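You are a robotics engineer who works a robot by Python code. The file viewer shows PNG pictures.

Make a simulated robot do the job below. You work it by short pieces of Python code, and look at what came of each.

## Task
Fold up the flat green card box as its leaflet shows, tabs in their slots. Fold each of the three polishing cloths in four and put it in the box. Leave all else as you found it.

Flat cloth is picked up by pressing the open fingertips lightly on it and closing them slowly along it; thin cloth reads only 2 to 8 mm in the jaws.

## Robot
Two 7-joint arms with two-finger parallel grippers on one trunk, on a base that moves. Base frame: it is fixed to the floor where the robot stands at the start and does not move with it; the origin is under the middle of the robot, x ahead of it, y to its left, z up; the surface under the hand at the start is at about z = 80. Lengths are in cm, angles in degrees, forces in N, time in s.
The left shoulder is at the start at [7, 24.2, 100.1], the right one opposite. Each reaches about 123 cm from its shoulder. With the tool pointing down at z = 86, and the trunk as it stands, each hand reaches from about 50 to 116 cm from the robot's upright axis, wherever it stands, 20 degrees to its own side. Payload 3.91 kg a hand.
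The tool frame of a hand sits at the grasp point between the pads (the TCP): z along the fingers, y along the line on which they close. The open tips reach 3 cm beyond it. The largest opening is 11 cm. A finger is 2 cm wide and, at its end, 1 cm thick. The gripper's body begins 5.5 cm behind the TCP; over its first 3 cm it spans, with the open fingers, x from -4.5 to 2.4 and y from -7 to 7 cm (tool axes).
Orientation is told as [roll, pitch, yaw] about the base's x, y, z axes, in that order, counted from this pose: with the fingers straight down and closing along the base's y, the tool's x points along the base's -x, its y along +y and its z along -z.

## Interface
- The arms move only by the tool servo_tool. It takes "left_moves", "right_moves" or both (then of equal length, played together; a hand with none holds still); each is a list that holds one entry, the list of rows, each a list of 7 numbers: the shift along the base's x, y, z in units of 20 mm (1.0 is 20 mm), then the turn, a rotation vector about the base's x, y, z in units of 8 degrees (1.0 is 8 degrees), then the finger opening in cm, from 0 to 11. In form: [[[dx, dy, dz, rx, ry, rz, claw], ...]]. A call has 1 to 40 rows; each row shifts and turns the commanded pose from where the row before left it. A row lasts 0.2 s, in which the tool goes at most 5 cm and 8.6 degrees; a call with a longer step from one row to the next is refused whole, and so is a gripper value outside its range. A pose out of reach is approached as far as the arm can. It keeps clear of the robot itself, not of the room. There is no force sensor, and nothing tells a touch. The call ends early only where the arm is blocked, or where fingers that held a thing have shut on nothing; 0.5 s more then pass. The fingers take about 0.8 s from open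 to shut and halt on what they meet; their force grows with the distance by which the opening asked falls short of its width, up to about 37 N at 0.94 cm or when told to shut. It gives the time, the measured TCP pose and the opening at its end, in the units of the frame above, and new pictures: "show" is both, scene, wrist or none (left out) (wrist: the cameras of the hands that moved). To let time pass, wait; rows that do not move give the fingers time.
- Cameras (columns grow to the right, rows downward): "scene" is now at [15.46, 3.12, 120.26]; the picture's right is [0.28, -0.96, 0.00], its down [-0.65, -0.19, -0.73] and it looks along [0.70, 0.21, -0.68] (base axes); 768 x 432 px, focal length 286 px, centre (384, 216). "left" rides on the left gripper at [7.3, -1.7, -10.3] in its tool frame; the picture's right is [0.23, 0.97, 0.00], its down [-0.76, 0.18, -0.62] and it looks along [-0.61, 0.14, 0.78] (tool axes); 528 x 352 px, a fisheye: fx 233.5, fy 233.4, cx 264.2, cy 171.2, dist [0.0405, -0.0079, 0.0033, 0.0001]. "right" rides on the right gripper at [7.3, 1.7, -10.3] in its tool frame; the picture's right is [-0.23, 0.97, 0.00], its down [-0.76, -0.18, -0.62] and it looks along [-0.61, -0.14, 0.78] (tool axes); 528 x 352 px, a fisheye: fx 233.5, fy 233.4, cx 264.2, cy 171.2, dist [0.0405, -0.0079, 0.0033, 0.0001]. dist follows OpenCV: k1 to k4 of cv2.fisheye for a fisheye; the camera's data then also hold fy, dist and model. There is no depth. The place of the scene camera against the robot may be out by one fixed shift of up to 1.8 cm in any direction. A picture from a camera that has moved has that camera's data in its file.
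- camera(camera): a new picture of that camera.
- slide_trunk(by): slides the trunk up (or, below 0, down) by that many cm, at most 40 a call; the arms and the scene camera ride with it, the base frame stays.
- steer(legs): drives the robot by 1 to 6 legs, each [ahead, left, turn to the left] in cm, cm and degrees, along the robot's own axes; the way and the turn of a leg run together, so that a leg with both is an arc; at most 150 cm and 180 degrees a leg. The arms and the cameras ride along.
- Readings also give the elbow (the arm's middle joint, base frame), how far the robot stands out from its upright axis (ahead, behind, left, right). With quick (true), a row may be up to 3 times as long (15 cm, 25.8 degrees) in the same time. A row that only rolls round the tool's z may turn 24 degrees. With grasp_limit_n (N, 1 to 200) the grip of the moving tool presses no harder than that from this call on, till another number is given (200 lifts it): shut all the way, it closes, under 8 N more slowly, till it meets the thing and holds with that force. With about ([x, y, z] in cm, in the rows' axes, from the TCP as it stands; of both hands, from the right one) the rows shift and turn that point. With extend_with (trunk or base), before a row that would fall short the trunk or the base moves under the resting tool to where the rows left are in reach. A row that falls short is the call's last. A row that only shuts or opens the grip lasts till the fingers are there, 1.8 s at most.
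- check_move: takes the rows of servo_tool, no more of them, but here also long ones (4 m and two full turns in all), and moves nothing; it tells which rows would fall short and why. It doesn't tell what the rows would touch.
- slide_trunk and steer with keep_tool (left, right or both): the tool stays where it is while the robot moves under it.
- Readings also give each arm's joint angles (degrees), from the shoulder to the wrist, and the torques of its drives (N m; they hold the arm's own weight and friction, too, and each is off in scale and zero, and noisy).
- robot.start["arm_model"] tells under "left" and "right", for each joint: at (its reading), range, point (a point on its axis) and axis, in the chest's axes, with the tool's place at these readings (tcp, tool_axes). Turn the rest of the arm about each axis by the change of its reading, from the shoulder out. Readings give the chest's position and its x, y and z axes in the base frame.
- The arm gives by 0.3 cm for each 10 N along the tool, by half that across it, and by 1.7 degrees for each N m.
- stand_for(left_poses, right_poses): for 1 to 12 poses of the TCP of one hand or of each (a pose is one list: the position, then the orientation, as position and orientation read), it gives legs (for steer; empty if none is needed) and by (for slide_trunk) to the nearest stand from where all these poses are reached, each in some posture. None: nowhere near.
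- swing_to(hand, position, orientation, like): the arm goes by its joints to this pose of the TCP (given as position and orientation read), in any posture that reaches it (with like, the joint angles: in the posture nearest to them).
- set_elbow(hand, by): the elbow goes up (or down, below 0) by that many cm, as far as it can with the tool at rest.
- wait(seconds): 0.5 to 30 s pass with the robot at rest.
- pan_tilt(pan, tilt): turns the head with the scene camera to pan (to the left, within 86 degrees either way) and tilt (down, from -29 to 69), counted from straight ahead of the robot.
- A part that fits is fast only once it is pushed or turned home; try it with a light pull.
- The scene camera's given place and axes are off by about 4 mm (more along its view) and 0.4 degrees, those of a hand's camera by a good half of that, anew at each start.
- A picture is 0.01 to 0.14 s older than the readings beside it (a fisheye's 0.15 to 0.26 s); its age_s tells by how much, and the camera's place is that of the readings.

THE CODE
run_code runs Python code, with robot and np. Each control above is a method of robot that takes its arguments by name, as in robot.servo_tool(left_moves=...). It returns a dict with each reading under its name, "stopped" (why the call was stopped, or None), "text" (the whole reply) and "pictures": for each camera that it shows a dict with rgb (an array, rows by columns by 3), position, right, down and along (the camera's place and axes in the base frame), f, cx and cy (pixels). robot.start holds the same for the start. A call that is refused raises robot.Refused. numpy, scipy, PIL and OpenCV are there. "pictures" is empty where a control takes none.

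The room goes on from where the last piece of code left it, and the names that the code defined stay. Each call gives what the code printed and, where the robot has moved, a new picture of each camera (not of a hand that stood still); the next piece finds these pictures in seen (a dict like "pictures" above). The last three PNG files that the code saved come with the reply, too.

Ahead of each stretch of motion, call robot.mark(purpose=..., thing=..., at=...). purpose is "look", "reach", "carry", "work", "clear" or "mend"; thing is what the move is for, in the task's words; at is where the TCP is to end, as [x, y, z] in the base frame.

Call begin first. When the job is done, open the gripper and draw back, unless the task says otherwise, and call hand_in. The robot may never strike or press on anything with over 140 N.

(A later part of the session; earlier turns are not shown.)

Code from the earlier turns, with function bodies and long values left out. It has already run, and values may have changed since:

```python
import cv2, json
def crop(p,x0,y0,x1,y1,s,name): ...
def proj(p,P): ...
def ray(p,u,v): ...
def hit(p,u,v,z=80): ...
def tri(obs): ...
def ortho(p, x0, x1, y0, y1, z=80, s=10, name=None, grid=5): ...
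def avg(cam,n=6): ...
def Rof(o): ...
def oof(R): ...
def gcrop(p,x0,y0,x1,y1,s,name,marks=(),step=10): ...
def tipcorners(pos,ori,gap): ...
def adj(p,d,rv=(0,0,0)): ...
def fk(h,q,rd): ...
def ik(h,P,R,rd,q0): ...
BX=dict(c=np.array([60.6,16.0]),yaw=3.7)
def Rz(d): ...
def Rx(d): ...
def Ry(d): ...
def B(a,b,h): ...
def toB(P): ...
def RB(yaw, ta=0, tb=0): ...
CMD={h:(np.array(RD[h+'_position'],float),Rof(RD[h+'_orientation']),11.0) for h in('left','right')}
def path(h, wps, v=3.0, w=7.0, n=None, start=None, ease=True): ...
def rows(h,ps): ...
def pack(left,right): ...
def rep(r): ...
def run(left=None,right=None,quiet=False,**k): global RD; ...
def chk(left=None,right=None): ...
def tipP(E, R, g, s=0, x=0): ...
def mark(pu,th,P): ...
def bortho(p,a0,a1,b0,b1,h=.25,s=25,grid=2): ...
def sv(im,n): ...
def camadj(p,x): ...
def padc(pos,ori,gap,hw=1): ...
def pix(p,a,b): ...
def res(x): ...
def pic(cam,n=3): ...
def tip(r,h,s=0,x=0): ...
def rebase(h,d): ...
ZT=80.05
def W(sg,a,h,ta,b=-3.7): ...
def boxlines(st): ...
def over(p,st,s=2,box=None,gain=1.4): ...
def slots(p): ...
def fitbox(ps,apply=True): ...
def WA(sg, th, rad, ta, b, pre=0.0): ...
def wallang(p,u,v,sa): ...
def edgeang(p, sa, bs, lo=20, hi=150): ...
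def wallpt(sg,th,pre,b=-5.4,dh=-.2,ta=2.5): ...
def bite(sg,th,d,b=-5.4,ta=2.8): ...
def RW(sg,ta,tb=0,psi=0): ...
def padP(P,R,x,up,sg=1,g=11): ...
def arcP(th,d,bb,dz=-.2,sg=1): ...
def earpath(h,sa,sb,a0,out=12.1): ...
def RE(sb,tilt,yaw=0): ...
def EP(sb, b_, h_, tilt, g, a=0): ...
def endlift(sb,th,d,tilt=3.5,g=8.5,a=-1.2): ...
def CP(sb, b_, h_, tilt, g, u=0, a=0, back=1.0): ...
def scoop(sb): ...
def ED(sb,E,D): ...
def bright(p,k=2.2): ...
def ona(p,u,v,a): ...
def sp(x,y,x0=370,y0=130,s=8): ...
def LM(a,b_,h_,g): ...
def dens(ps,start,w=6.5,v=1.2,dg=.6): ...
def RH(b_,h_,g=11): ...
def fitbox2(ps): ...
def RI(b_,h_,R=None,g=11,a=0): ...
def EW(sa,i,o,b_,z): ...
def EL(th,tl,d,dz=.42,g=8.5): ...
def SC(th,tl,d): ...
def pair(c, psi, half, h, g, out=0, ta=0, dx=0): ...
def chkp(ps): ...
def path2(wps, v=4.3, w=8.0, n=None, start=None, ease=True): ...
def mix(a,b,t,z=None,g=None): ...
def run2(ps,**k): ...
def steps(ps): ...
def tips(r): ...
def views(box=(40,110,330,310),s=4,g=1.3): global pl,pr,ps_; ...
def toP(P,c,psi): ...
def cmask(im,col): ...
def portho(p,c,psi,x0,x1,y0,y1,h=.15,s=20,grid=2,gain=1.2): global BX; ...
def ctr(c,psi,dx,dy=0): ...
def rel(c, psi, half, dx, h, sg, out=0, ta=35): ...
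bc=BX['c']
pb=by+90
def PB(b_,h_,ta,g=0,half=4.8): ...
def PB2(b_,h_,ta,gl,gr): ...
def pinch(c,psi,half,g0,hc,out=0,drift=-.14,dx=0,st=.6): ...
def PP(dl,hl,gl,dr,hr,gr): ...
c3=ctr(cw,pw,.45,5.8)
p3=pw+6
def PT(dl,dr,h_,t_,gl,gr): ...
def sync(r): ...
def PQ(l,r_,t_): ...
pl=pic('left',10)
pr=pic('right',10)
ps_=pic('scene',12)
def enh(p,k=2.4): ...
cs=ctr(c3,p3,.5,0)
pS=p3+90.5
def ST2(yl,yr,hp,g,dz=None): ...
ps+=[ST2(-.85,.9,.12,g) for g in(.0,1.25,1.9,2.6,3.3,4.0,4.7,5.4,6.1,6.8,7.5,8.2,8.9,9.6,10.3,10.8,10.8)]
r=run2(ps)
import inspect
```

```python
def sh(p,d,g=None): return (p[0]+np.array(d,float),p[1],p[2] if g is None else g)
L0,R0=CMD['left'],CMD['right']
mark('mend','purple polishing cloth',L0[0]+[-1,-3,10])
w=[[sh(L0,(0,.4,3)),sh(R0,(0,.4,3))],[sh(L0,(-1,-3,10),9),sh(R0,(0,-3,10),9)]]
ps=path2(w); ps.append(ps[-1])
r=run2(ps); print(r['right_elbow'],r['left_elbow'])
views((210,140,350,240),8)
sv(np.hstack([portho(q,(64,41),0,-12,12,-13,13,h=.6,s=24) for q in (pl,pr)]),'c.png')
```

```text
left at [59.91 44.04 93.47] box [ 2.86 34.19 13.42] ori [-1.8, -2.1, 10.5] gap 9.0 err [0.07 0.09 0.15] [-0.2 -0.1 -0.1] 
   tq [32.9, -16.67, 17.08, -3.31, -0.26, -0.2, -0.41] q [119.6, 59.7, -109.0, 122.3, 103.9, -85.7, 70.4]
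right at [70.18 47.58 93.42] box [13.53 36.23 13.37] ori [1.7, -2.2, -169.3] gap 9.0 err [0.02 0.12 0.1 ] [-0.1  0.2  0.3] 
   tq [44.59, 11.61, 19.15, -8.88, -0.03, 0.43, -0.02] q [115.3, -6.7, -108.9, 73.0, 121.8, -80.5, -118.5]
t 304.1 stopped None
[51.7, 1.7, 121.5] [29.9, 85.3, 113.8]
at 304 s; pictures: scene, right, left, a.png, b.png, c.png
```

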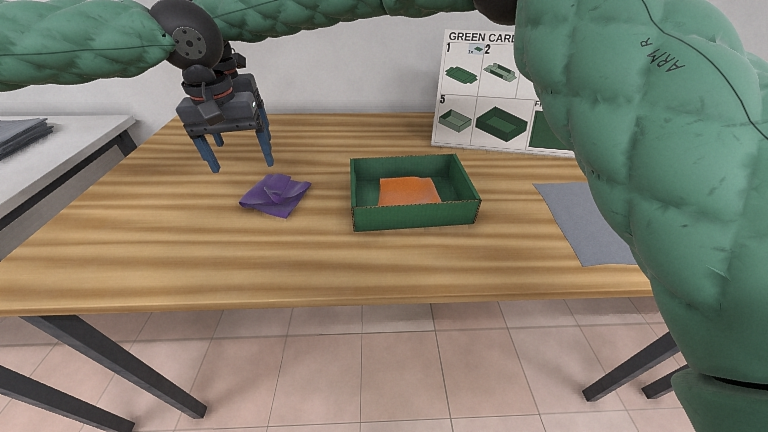

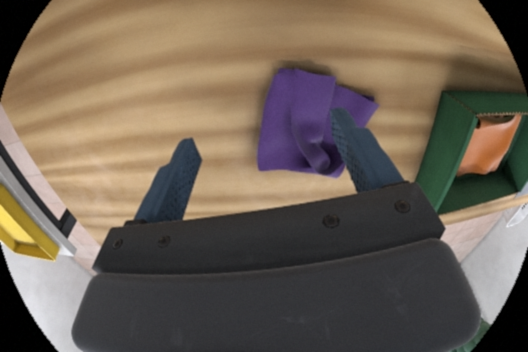

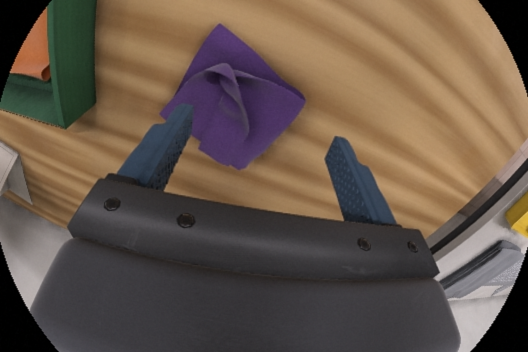

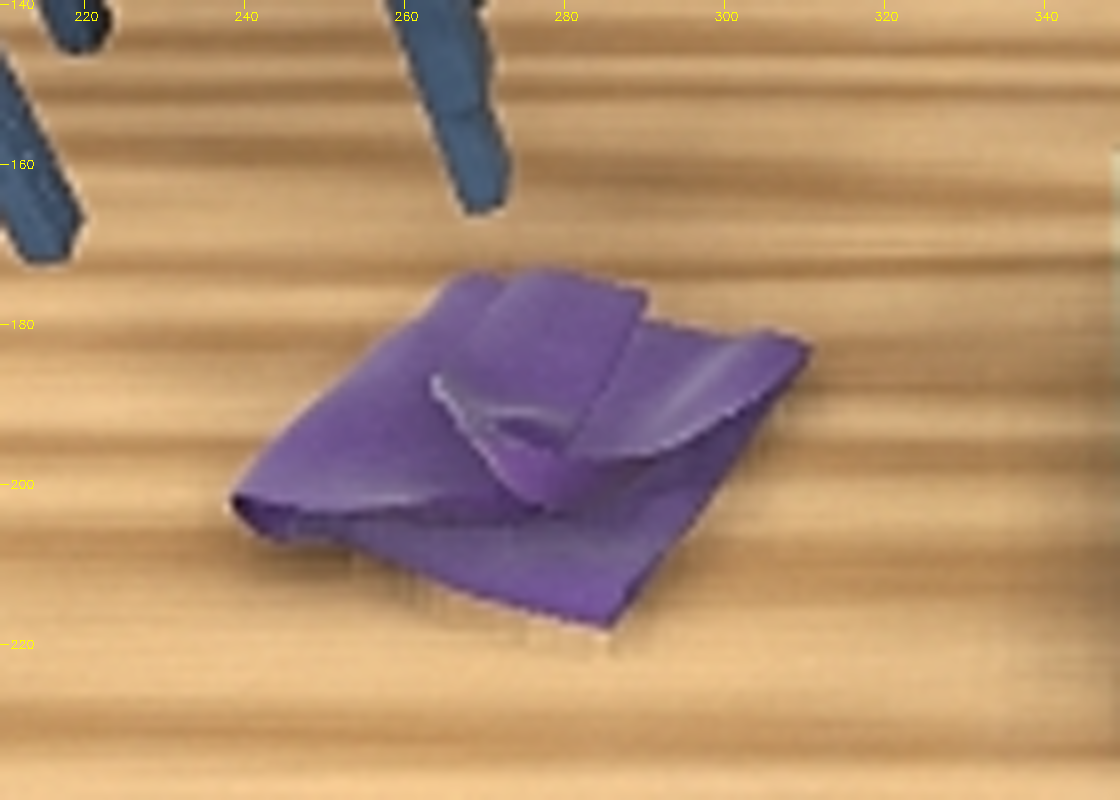

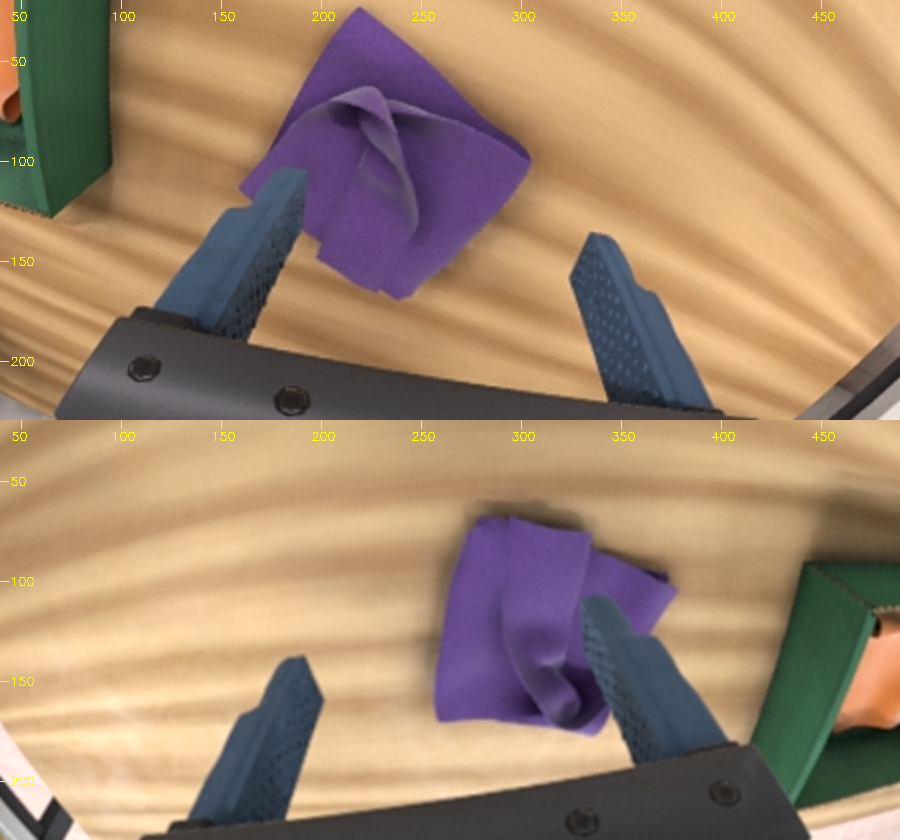

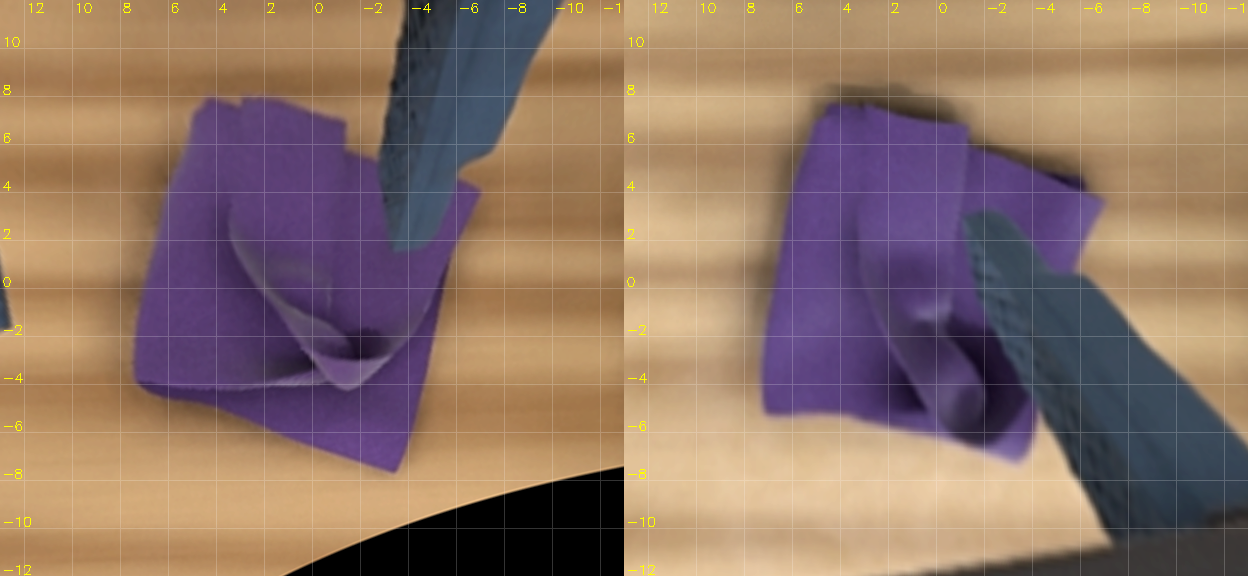

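```python
def zoom(p,x0,y0,x1,y1,s,lo=2,hi=98):
    im=p['rgb'][y0:y1,x0:x1].astype(float)
    m=(im[...,2]>im[...,1]*1.15)
    g=im.mean(-1); a,b=np.percentile(g[m],[lo,hi]) if m.sum()>50 else np.percentile(g,[lo,hi])
    g=np.clip((g-a*.8)/(b*1.1-a*.8),0,1)*255
    o=cv2.resize(np.dstack([g,g,g]).astype(np.uint8),None,fx=s,fy=s,interpolation=cv2.INTER_CUBIC)
    for x in range(-(-x0//10)*10,x1,10): cv2.putText(o,str(x),(int((x-x0+.5)*s)-10,14),0,.4,(255,0,0),1)
    for y in range(-(-y0//10)*10,y1,10): cv2.putText(o,str(y),(2,int((y-y0+.5)*s)+4),0,.4,(255,0,0),1)
    return o
pl=pic('left',10); pr=pic('right',10); ps_=pic('scene',12)
sv(zoom(pl,150,15,315,180,6),'a.png'); sv(zoom(pr,245,55,390,190,7),'b.png'); sv(zoom(ps_,230,165,320,225,12),'c.png')
```

```text
at 304 s; pictures: a.png, b.png, c.png
```

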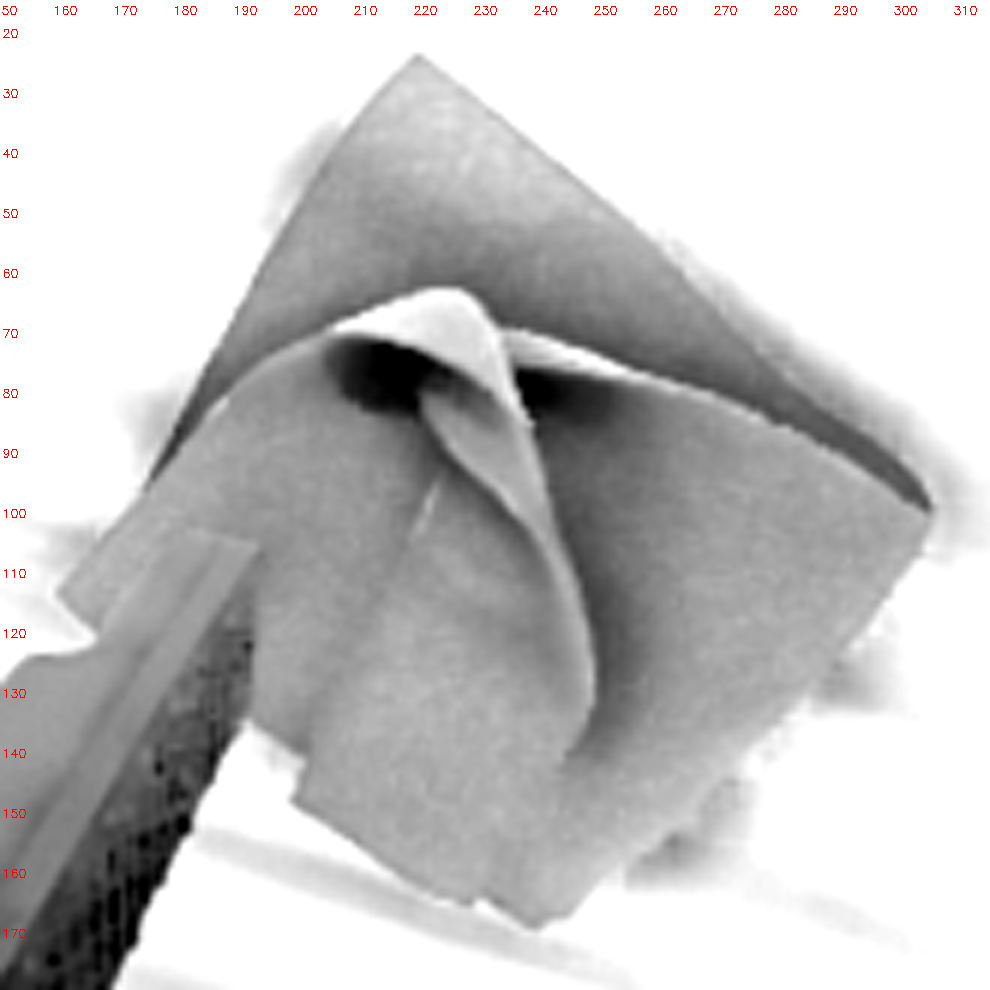

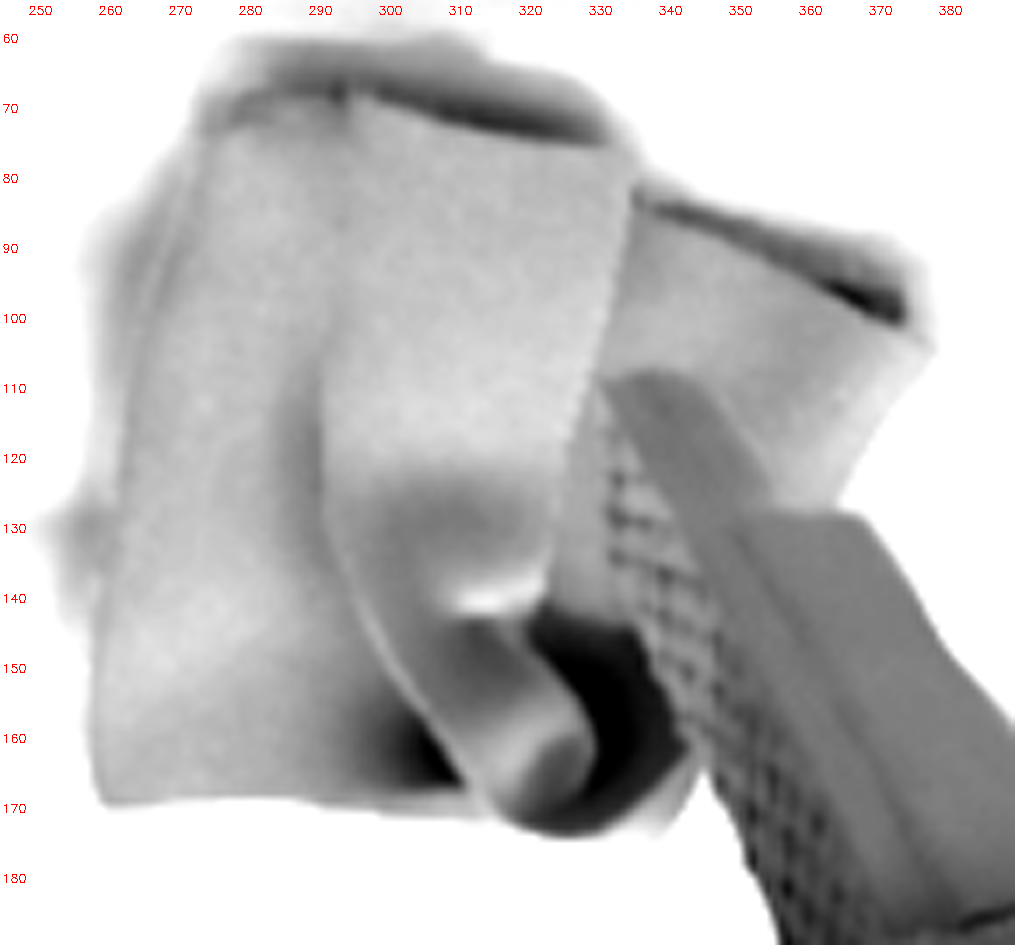

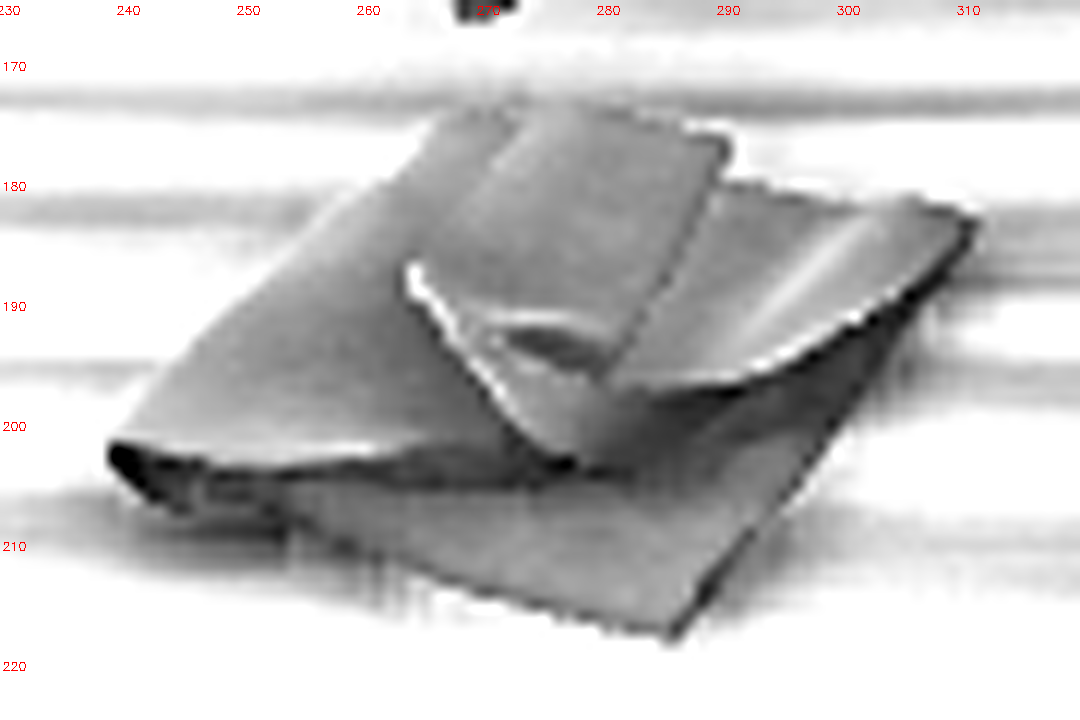

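```python
pts={'notch':((229,164),(294,68),(272,173)),'outer corner':((198,148),(335,75.5),(290.5,175.5)),'fold far':((238,169),(276,70),(266,173)),'fold near':((305,100),(259,170),(238.5,201.5)),
'inner corner':((158.5,113),(378,104),(311,183.3)),'bottom near':((219,23.5),(339,174),(285.5,218)),'pleat ridge':((248,131),(290.5,128),(263.5,186.5))}
for k,(a,b,c) in pts.items():
    try:
        o=tri([(pl,a),(pr,b)]); o3=tri([(pl,a),(pr,b),(ps_,c)])
        print(k,o,o3)
    except Exception as e: print(k,e); break
```

```text
notch not enough values to unpack (expected 3, got 2)
at 304 s; pictures: none, as the robot has not moved
```

```python
for k,(a,b,c) in pts.items():
    o=tri([(pl,*a),(pr,*b)]); o3=tri([(pl,*a),(pr,*b),(ps_,*c)])
    print(k,np.round(o[0]-[64,41,ZT],2),o[1],np.round(o3[0]-[64,41,ZT],2),o3[1])
# outline of the fold as seen by each camera, on a plane 1 cm up
for nm,p,L in(('L',pl,[(305,100),(295,113),(280,131),(265,146),(250,160),(240,168)]),('R',pr,[(259,168),(258,155),(260,135),(264,112),(270,90),(275,73)])):
    print(nm,np.round(p['position'],1),[np.round(hit(p,*u,ZT+1)[:2]-[64,41],1).tolist() for u in L])
print('ridge R',[np.round(hit(pr,*u,ZT+1.8)[:2]-[64,41],1).tolist() for u in [(294,70),(293,90),(291,110),(290.5,128),(297,147),(310,166)]])
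```

```text
notch [7.62 2.95 0.53] [array([0.2, 0. ]), array([ 0.3, -0.1])] [7.62 2.99 0.88] [array([0.1, 1.9]), array([0.4, 0.8]), array([0.3, 0.8])]
outer corner [ 6.85 -1.35  0.55] [array([ 0.4, -0. ]), array([ 0.5, -0.1])] [ 6.93 -1.42  0.68] [array([-0.5,  0.8]), array([ 1.5, -0.3]), array([-0.8,  0.7])]
fold far [7.59 4.48 0.83] [array([2.4, 0.4]), array([ 3.1, -0.7])] [7.6  4.49 0.99] [array([2.2, 1.3]), array([ 3.2, -0.4]), array([0.1, 0.4])]
fold near [-4.27  7.    1.68] [array([0.4, 0.1]), array([ 0.3, -0.1])] [-4.19  6.88  1.7 ] [array([-1.1,  0.3]), array([ 1.3, -0.6]), array([-1.4,  0.2])]
inner corner [ 3.79 -6.91  0.79] [array([ 0.9, -0.1]), array([1., 0.])] [ 3.84 -7.03  0.73] [array([ 0.1, -0.3]), array([ 1.7, -0.6]), array([-0.8,  0.3])]
bottom near [-7.44 -3.84 -0.27] [array([-2.5, -0.2]), array([-1.7,  0.2])] [-7.37 -3.82 -0.12] [array([-2.9,  0.7]), array([-1.5,  0.5]), array([-0.1,  0.4])]
pleat ridge [1.42 3.29 1.74] [array([0.8, 0.1]), array([ 0.8, -0.2])] [1.43 3.21 1.62] [array([ 0.2, -0.6]), array([ 1.4, -0.9]), array([-0.8, -0.1])]
L [ 52.8  41.4 103.3] [[-4.0, 7.2], [-2.3, 6.9], [0.4, 6.5], [2.9, 5.8], [5.5, 5.0], [7.3, 4.3]]
R [ 77.9  47.5 103.4] [[-4.5, 7.0], [-2.5, 7.1], [0.2, 6.7], [3.1, 6.1], [5.5, 5.4], [7.3, 4.9]]
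ridge R [[7.8, 3.2], [5.7, 3.2], [3.6, 3.4], [1.4, 3.4], [-1.1, 2.6], [-4.0, 0.8]]
at 304 s; pictures: none, as the robot has not moved
```

```python
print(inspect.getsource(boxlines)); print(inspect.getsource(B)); print(BX,bc,pb)
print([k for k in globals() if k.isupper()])
sv(gcrop(bright(ps_,1.3),335,140,495,245,8,None),'a.png')
sv(np.hstack([gcrop(bright(pl,1.3),0,0,130,150,5,None),gcrop(bright(pr,1.3),398,80,528,230,5,None)]),'b.png')
```

```text
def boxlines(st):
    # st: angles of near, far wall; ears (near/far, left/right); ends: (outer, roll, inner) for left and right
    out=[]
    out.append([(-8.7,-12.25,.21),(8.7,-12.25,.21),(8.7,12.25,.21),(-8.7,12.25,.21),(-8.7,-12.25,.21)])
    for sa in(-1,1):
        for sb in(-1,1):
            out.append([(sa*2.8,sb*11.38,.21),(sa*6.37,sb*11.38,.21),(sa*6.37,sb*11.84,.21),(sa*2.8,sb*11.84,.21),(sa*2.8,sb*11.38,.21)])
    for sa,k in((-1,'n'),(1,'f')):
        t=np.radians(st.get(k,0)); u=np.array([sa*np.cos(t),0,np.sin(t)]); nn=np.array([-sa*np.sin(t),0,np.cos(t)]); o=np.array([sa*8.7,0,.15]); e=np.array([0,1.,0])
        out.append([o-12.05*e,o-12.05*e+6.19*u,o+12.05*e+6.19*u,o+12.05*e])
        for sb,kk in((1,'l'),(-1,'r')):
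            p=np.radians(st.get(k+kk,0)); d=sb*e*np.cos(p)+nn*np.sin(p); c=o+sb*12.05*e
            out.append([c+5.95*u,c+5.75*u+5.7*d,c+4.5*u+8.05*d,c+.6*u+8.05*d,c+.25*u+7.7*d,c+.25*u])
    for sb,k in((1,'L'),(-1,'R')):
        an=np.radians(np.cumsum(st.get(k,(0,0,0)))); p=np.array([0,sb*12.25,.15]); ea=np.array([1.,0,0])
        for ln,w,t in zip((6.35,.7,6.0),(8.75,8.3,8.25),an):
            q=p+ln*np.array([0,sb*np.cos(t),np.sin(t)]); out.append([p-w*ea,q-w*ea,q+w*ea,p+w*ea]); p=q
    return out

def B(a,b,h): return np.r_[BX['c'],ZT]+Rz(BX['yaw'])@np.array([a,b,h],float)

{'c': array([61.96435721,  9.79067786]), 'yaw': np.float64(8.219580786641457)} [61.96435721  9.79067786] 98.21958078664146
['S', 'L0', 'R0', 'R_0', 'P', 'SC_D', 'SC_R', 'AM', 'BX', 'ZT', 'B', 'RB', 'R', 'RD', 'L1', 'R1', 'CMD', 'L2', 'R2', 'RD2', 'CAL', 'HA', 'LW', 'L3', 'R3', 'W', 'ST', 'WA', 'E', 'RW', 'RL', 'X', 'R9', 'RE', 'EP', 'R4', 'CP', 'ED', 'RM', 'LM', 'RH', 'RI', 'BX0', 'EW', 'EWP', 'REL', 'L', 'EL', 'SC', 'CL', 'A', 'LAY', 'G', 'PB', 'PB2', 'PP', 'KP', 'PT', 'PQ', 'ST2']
at 304 s; pictures: a.png, b.png
```

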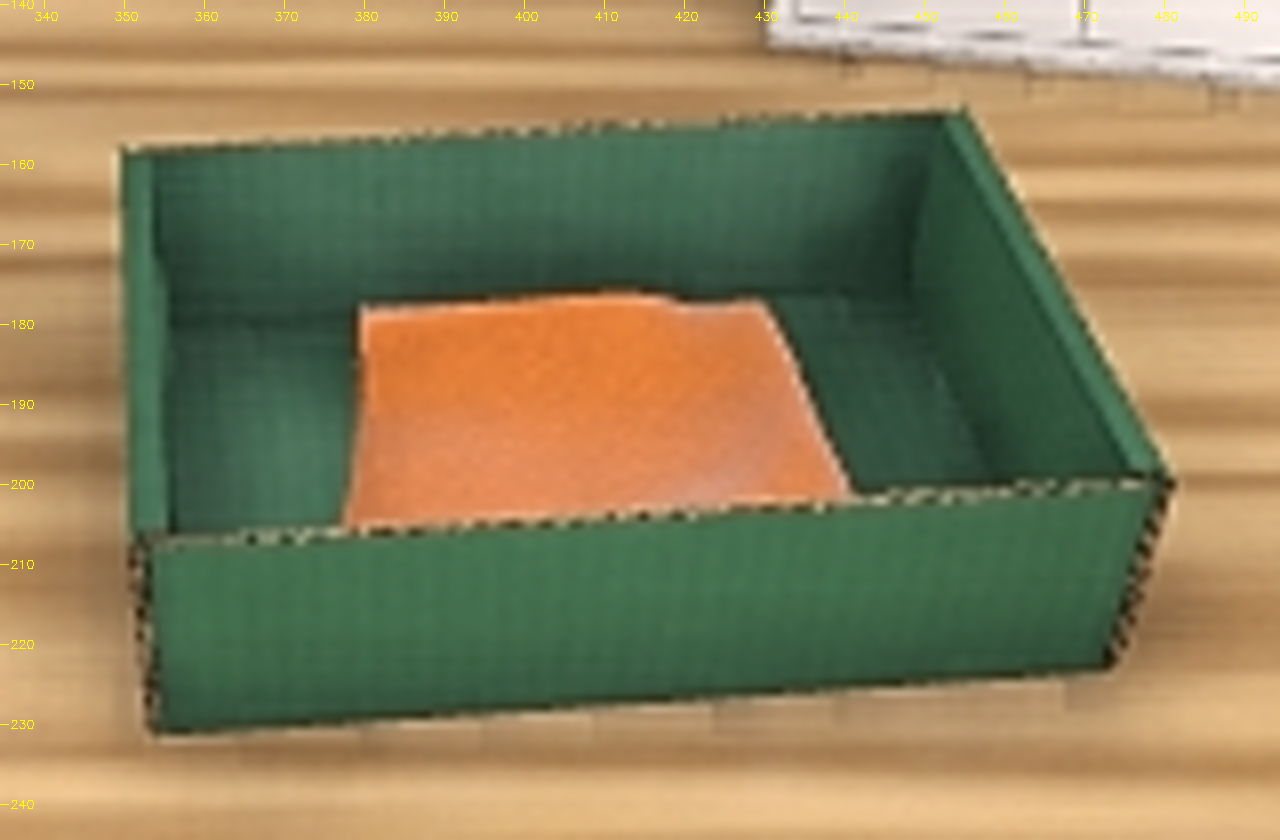

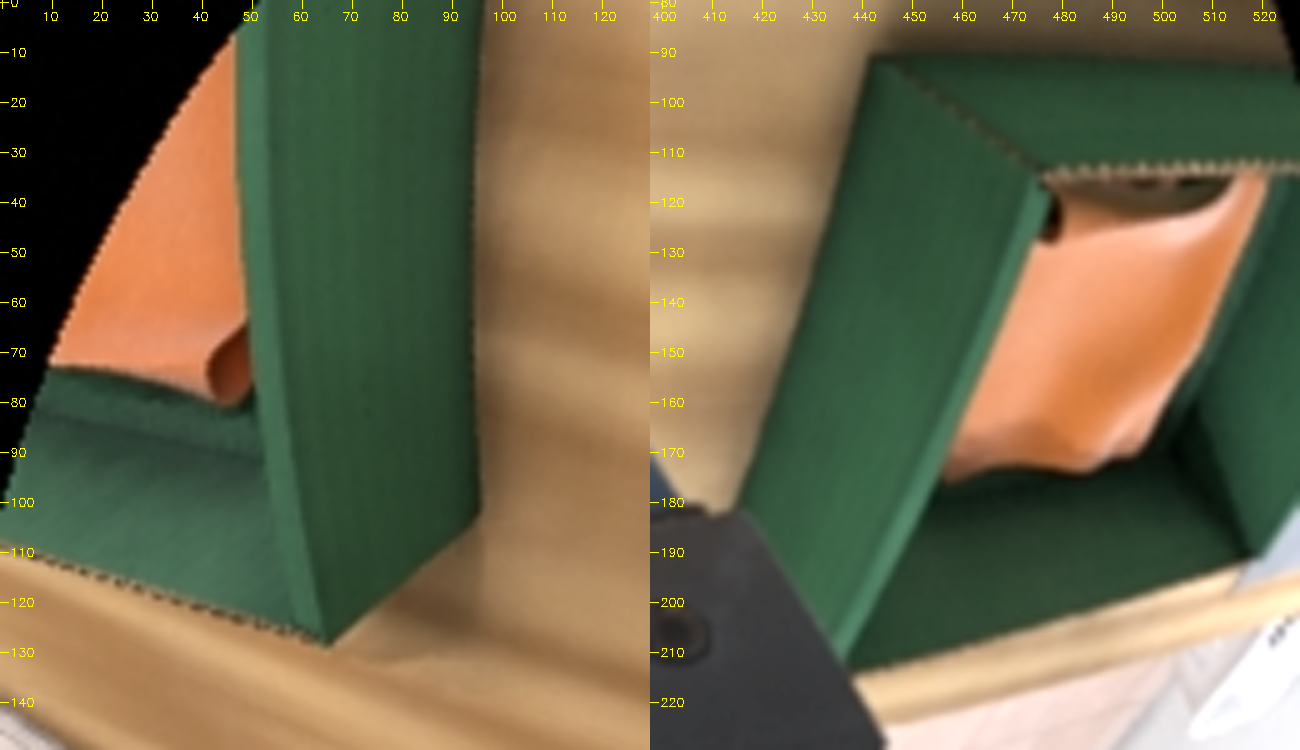

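```python
from scipy.optimize import least_squares
obsB=[(ps_,(8.8,12.35,6.55),(349.3,157.8)),(ps_,(8.8,-12.35,6.55),(455,152.8)),(ps_,(-8.8,-12.35,6.55),(481,199.3)),(ps_,(-8.8,12.35,6.55),(350.5,206)),
(ps_,(-8.8,12.35,0),(352.5,231.5)),(ps_,(-8.8,-12.35,0),(474,223)),(pl,(8.8,12.35,6.55),(65.5,128.5)),(pl,(8.8,12.35,0),(96,101.5)),(pr,(8.8,12.35,0),(441,91)),(pr,(-8.8,12.35,0),(415,181))]
def fb(x): return np.concatenate([proj(p,np.r_[x[:2],ZT]+Rz(x[2])@np.array(P))-u for p,P,u in obsB])
s_=least_squares(fb,[62,11,6]); print(s_.x,np.round(s_.fun,1))
BXold=dict(BX); BX=dict(c=s_.x[:2].copy(),yaw=float(s_.x[2])); bc=BX['c']; pb=BX['yaw']+90
c4=(64+.3,41+6.45); p4=79
def edgepinch(c,psi,half,out,din=-1.9,g0=3.4,hin=.32):
    # the finger on the -dx side stands still on the stack; the other one sweeps the fold up against it
    def P(g,e,gc=None,ta=-3.5):
        return pair(c,psi,half,hin+e-g/2*np.sin(np.radians(-ta)),g if gc is None else gc,out,ta,din+g/2)
    down=[P(g0,e) for e in(2.7,1.3,.5,.1,0)]
    cl=[P(g,0) for g in np.arange(g0-.5,1.2,-.5)]+[P(1.1,0,0),P(.8,0,0),P(.5,0,0)]
    return down,cl
down,cl=edgepinch(c4,p4,3.5,10)
for q in (down[-1][0],):
    print([np.round(toP(q[0]+q[1]@np.array([x,s*q[2]/2,3]),c4,p4),2).tolist() for s in(1,-1) for x in(1,-1)])
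ps=path2([down[0]])+down[1:]+cl
chkp(ps)
UP=[pair(c4,p4,3.5,h,0,10,0,dx) for dx,h in((-2,2),(-3.5,6),(-6,11),(-8,15.5))]
chkp(ps+path2(UP,start=cl[-1]))
```

```text
[62.74026697 11.32247903  6.66551148] [-0.6 -0.4 -1.5 -1.1 -0.5 -1.1  0.6  1.3  0.9  0.7 -0.9 -0.1 -2.6  1.3
 -0.6  1.2  1.1 -2.  -1.7  7.4]
[[1.49, 4.48, -0.06], [1.51, 2.52, 0.29], [-1.91, 4.48, 0.15], [-1.89, 2.52, 0.49]]
every row is in reach
every row is in reach
at 304 s; pictures: scene
```

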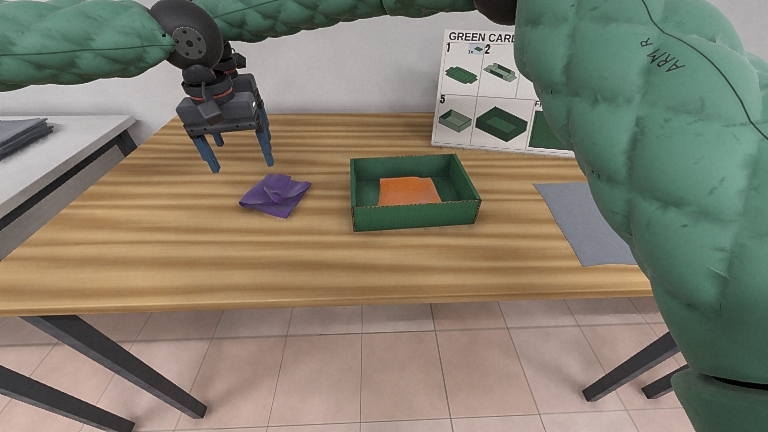

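```python
down,cl=edgepinch(c4,p4,3.5,10,hin=.45)
mark('mend','purple polishing cloth',down[-1][0][0])
ps=path2([down[0],down[1]]); ps.append(ps[-1])
r=run2(ps); print(r['right_elbow'],r['left_elbow']); tips(r)
views((210,140,350,240),8)
```

```text
left at [60.41 48.18 84.75] box [ 1.96 36.88  4.7 ] ori [-3.5, -10.0, -10.3] gap 3.45 err [ 0.06 -0.02  0.1 ] [ 0.  -0.   0.1] 
   tq [30.29, -14.33, 17.56, -0.64, -0.42, -0.17, -0.42] q [113.3, 66.9, -111.7, 125.4, 91.6, -75.3, 46.8]
right at [68.25 46.73 84.7 ] box [ 9.58 34.53  4.65] ori [3.6, -9.9, 168.4] gap 3.45 err [0.01 0.07 0.05] [-0.1 -0.1  0. ] 
   tq [44.6, 8.99, 18.75, -8.23, 0.07, 0.44, -0.08] q [111.0, -6.9, -113.5, 74.5, 127.6, -76.9, -98.6]
t 305.6 stopped None
[53.2, 1.8, 117.7] [25.8, 88.8, 108.3]
left [[61.21, 49.6, 1.65], [60.56, 46.22, 1.85]]
right [[67.38, 44.96, 1.81], [68.04, 48.34, 1.59]]
at 306 s; pictures: scene, right, left, a.png, b.png
```

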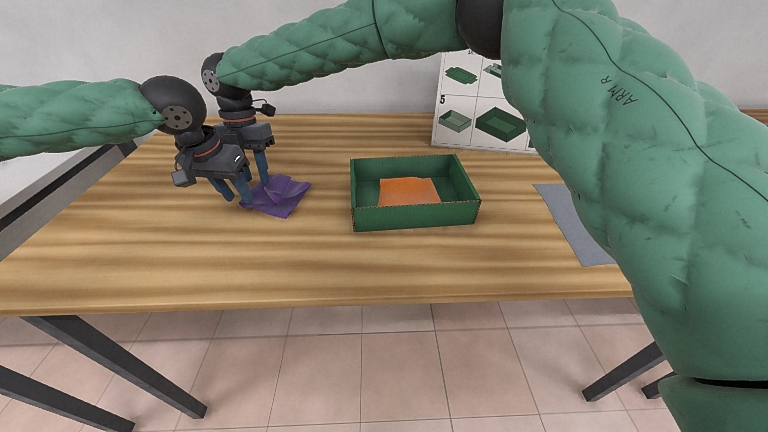

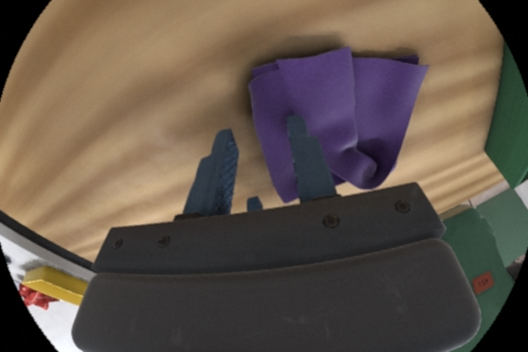

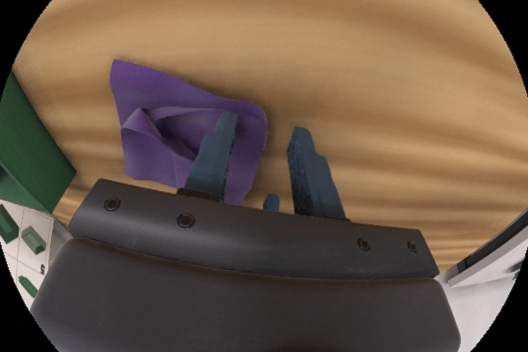

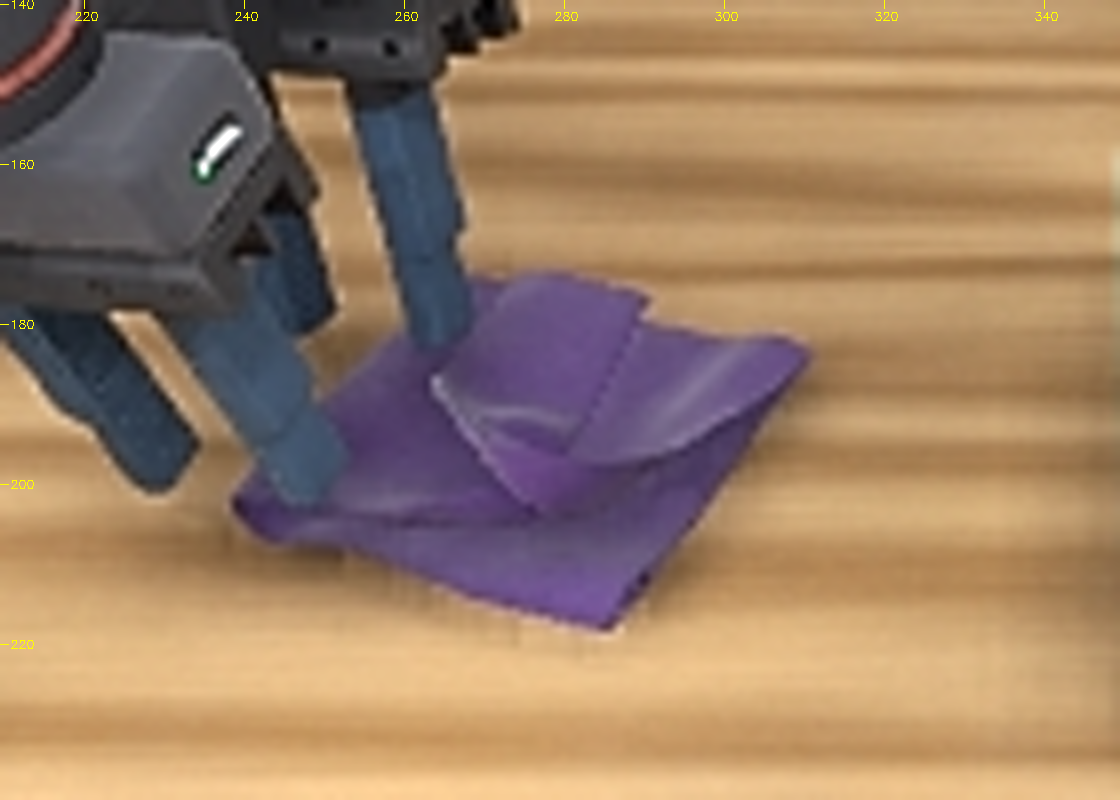

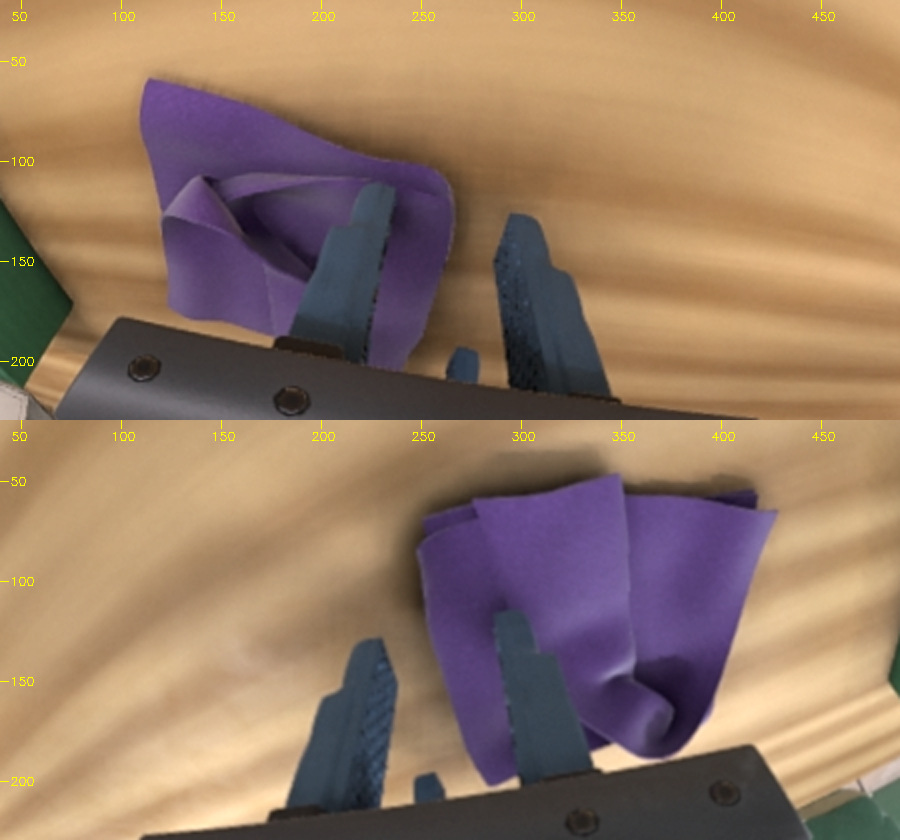

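```python
c4=(64.6,47.45)
down,cl=edgepinch(c4,p4,3.5,10,hin=.45)
r=run2(down[2:]+cl); tips(r)
views((210,140,350,240),8)
```

```text
left at [60.47 46.71 83.57] box [ 1.85 35.41  3.52] ori [-3.7, -9.9, -10.2] gap 0.5 err [ 0.1  -0.06  0.14] [-0.1  0.1  0.2] 
   tq [30.36, -13.38, 16.52, 0.17, -0.26, -0.33, -0.35] q [111.7, 65.5, -111.5, 125.7, 90.7, -74.3, 48.6]
right at [68.35 45.33 83.66] box [ 9.52 33.13  3.61] ori [3.8, -10.2, 168.5] gap 0.2 err [0.08 0.09 0.23] [-0.2  0.3  0.2] 
   tq [43.97, 9.29, 17.11, -8.31, -0.33, 0.49, 0.11] q [110.1, -5.5, -113.4, 76.0, 126.5, -76.6, -98.5]
t 307.9 stopped None
left [[60.99, 46.67, 0.55], [60.9, 46.18, 0.59]]
right [[67.77, 45.14, 0.67], [67.81, 45.34, 0.66]]
at 308 s; pictures: scene, right, left, a.png, b.png
```

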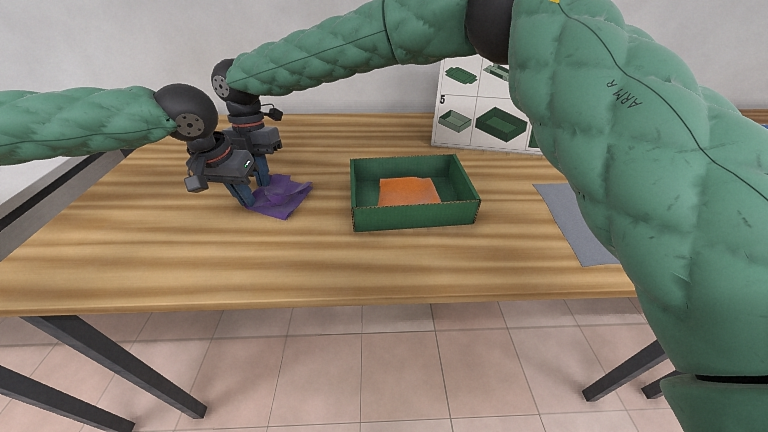

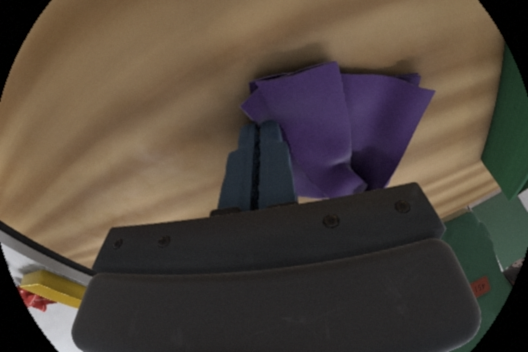

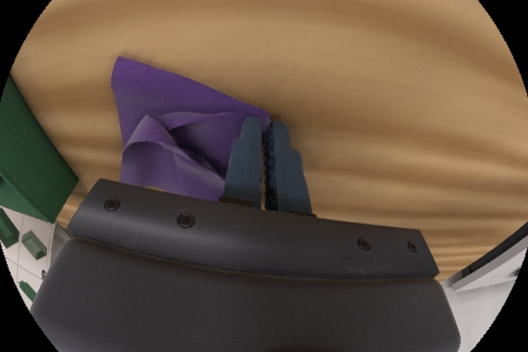

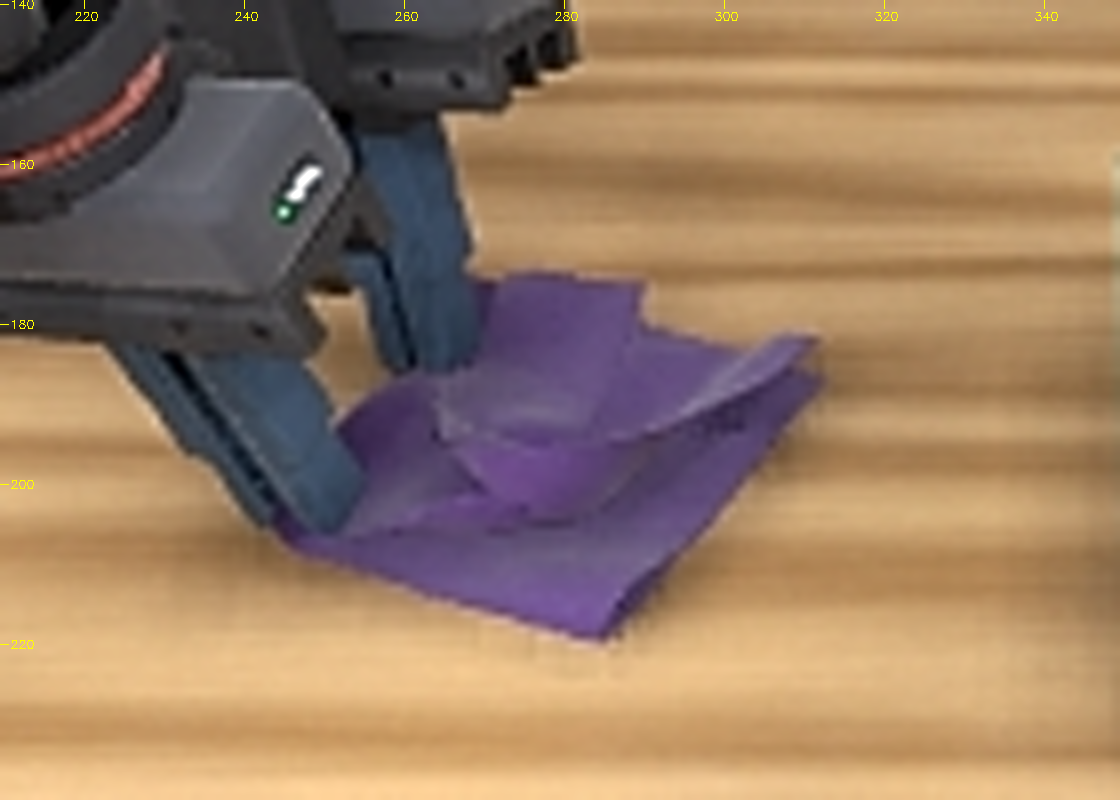

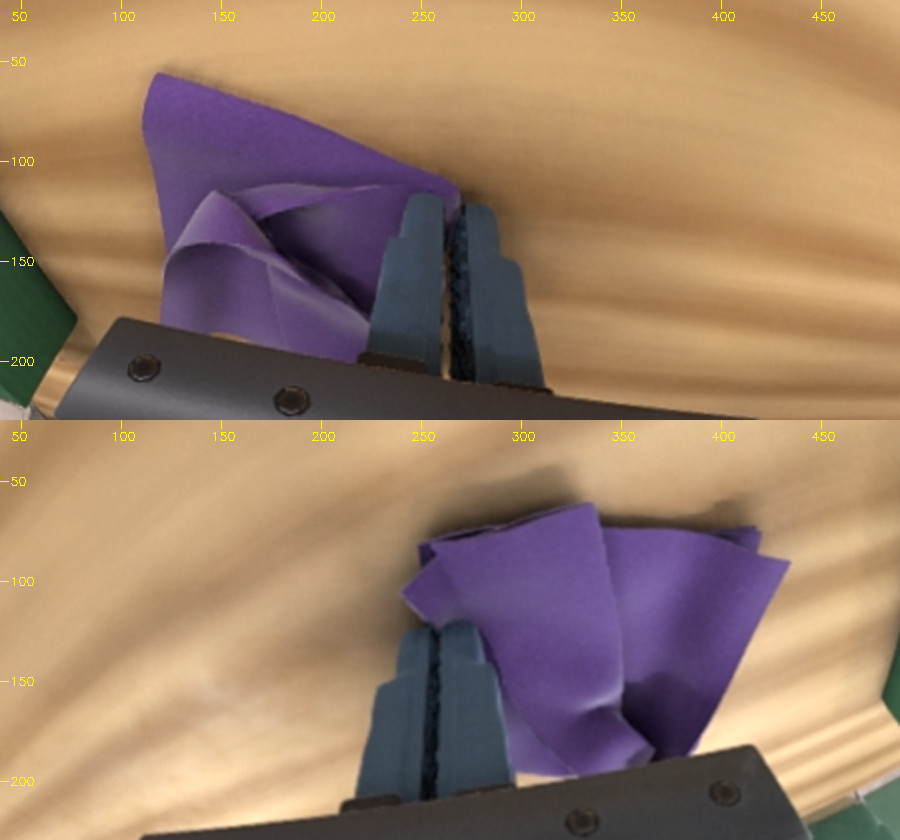

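```python
UP=[pair(c4,p4,3.5,h,0,10,0,dx) for dx,h in((-2,2),(-3.5,6),(-6,11),(-8,15.5))]
ps=path2(UP,v=2.6); ps.append(ps[-1])
mark('mend','purple polishing cloth',ps[-1][0][0])
r=run2(ps); tips(r); print(r['right_elbow'],r['left_elbow'])
views((220,100,360,230),8)
```

```text
left at [59.17 40.36 98.69] box [-0.18 29.26 18.64] ori [-0.1, -10.2, -10.8] gap 0.5 err [ 0.04 -0.    0.19] [-0.1 -0.2  0.2] 
   tq [31.3, -15.72, 15.89, -4.27, -0.55, -0.16, -0.43] q [122.2, 57.8, -105.1, 124.7, 102.1, -84.8, 54.3]
right at [67.06 38.88 98.63] box [ 7.49 26.87 18.58] ori [0.2, -10.1, 169.3] gap 0.17 err [0.04 0.05 0.13] [-0.2  0.1  0.3] 
   tq [42.44, 8.42, 20.76, -9.7, -0.04, 0.59, -0.03] q [119.4, 3.7, -108.3, 83.3, 131.2, -80.6, -99.2]
t 310.0 stopped None
left [[59.74, 40.5, 15.69], [59.64, 40.01, 15.69]]
right [[66.53, 38.88, 15.63], [66.56, 39.05, 15.63]]
[50.8, -8.1, 125.5] [30.4, 84.2, 116.1]
at 311 s; pictures: scene, right, left, a.png, b.png
```

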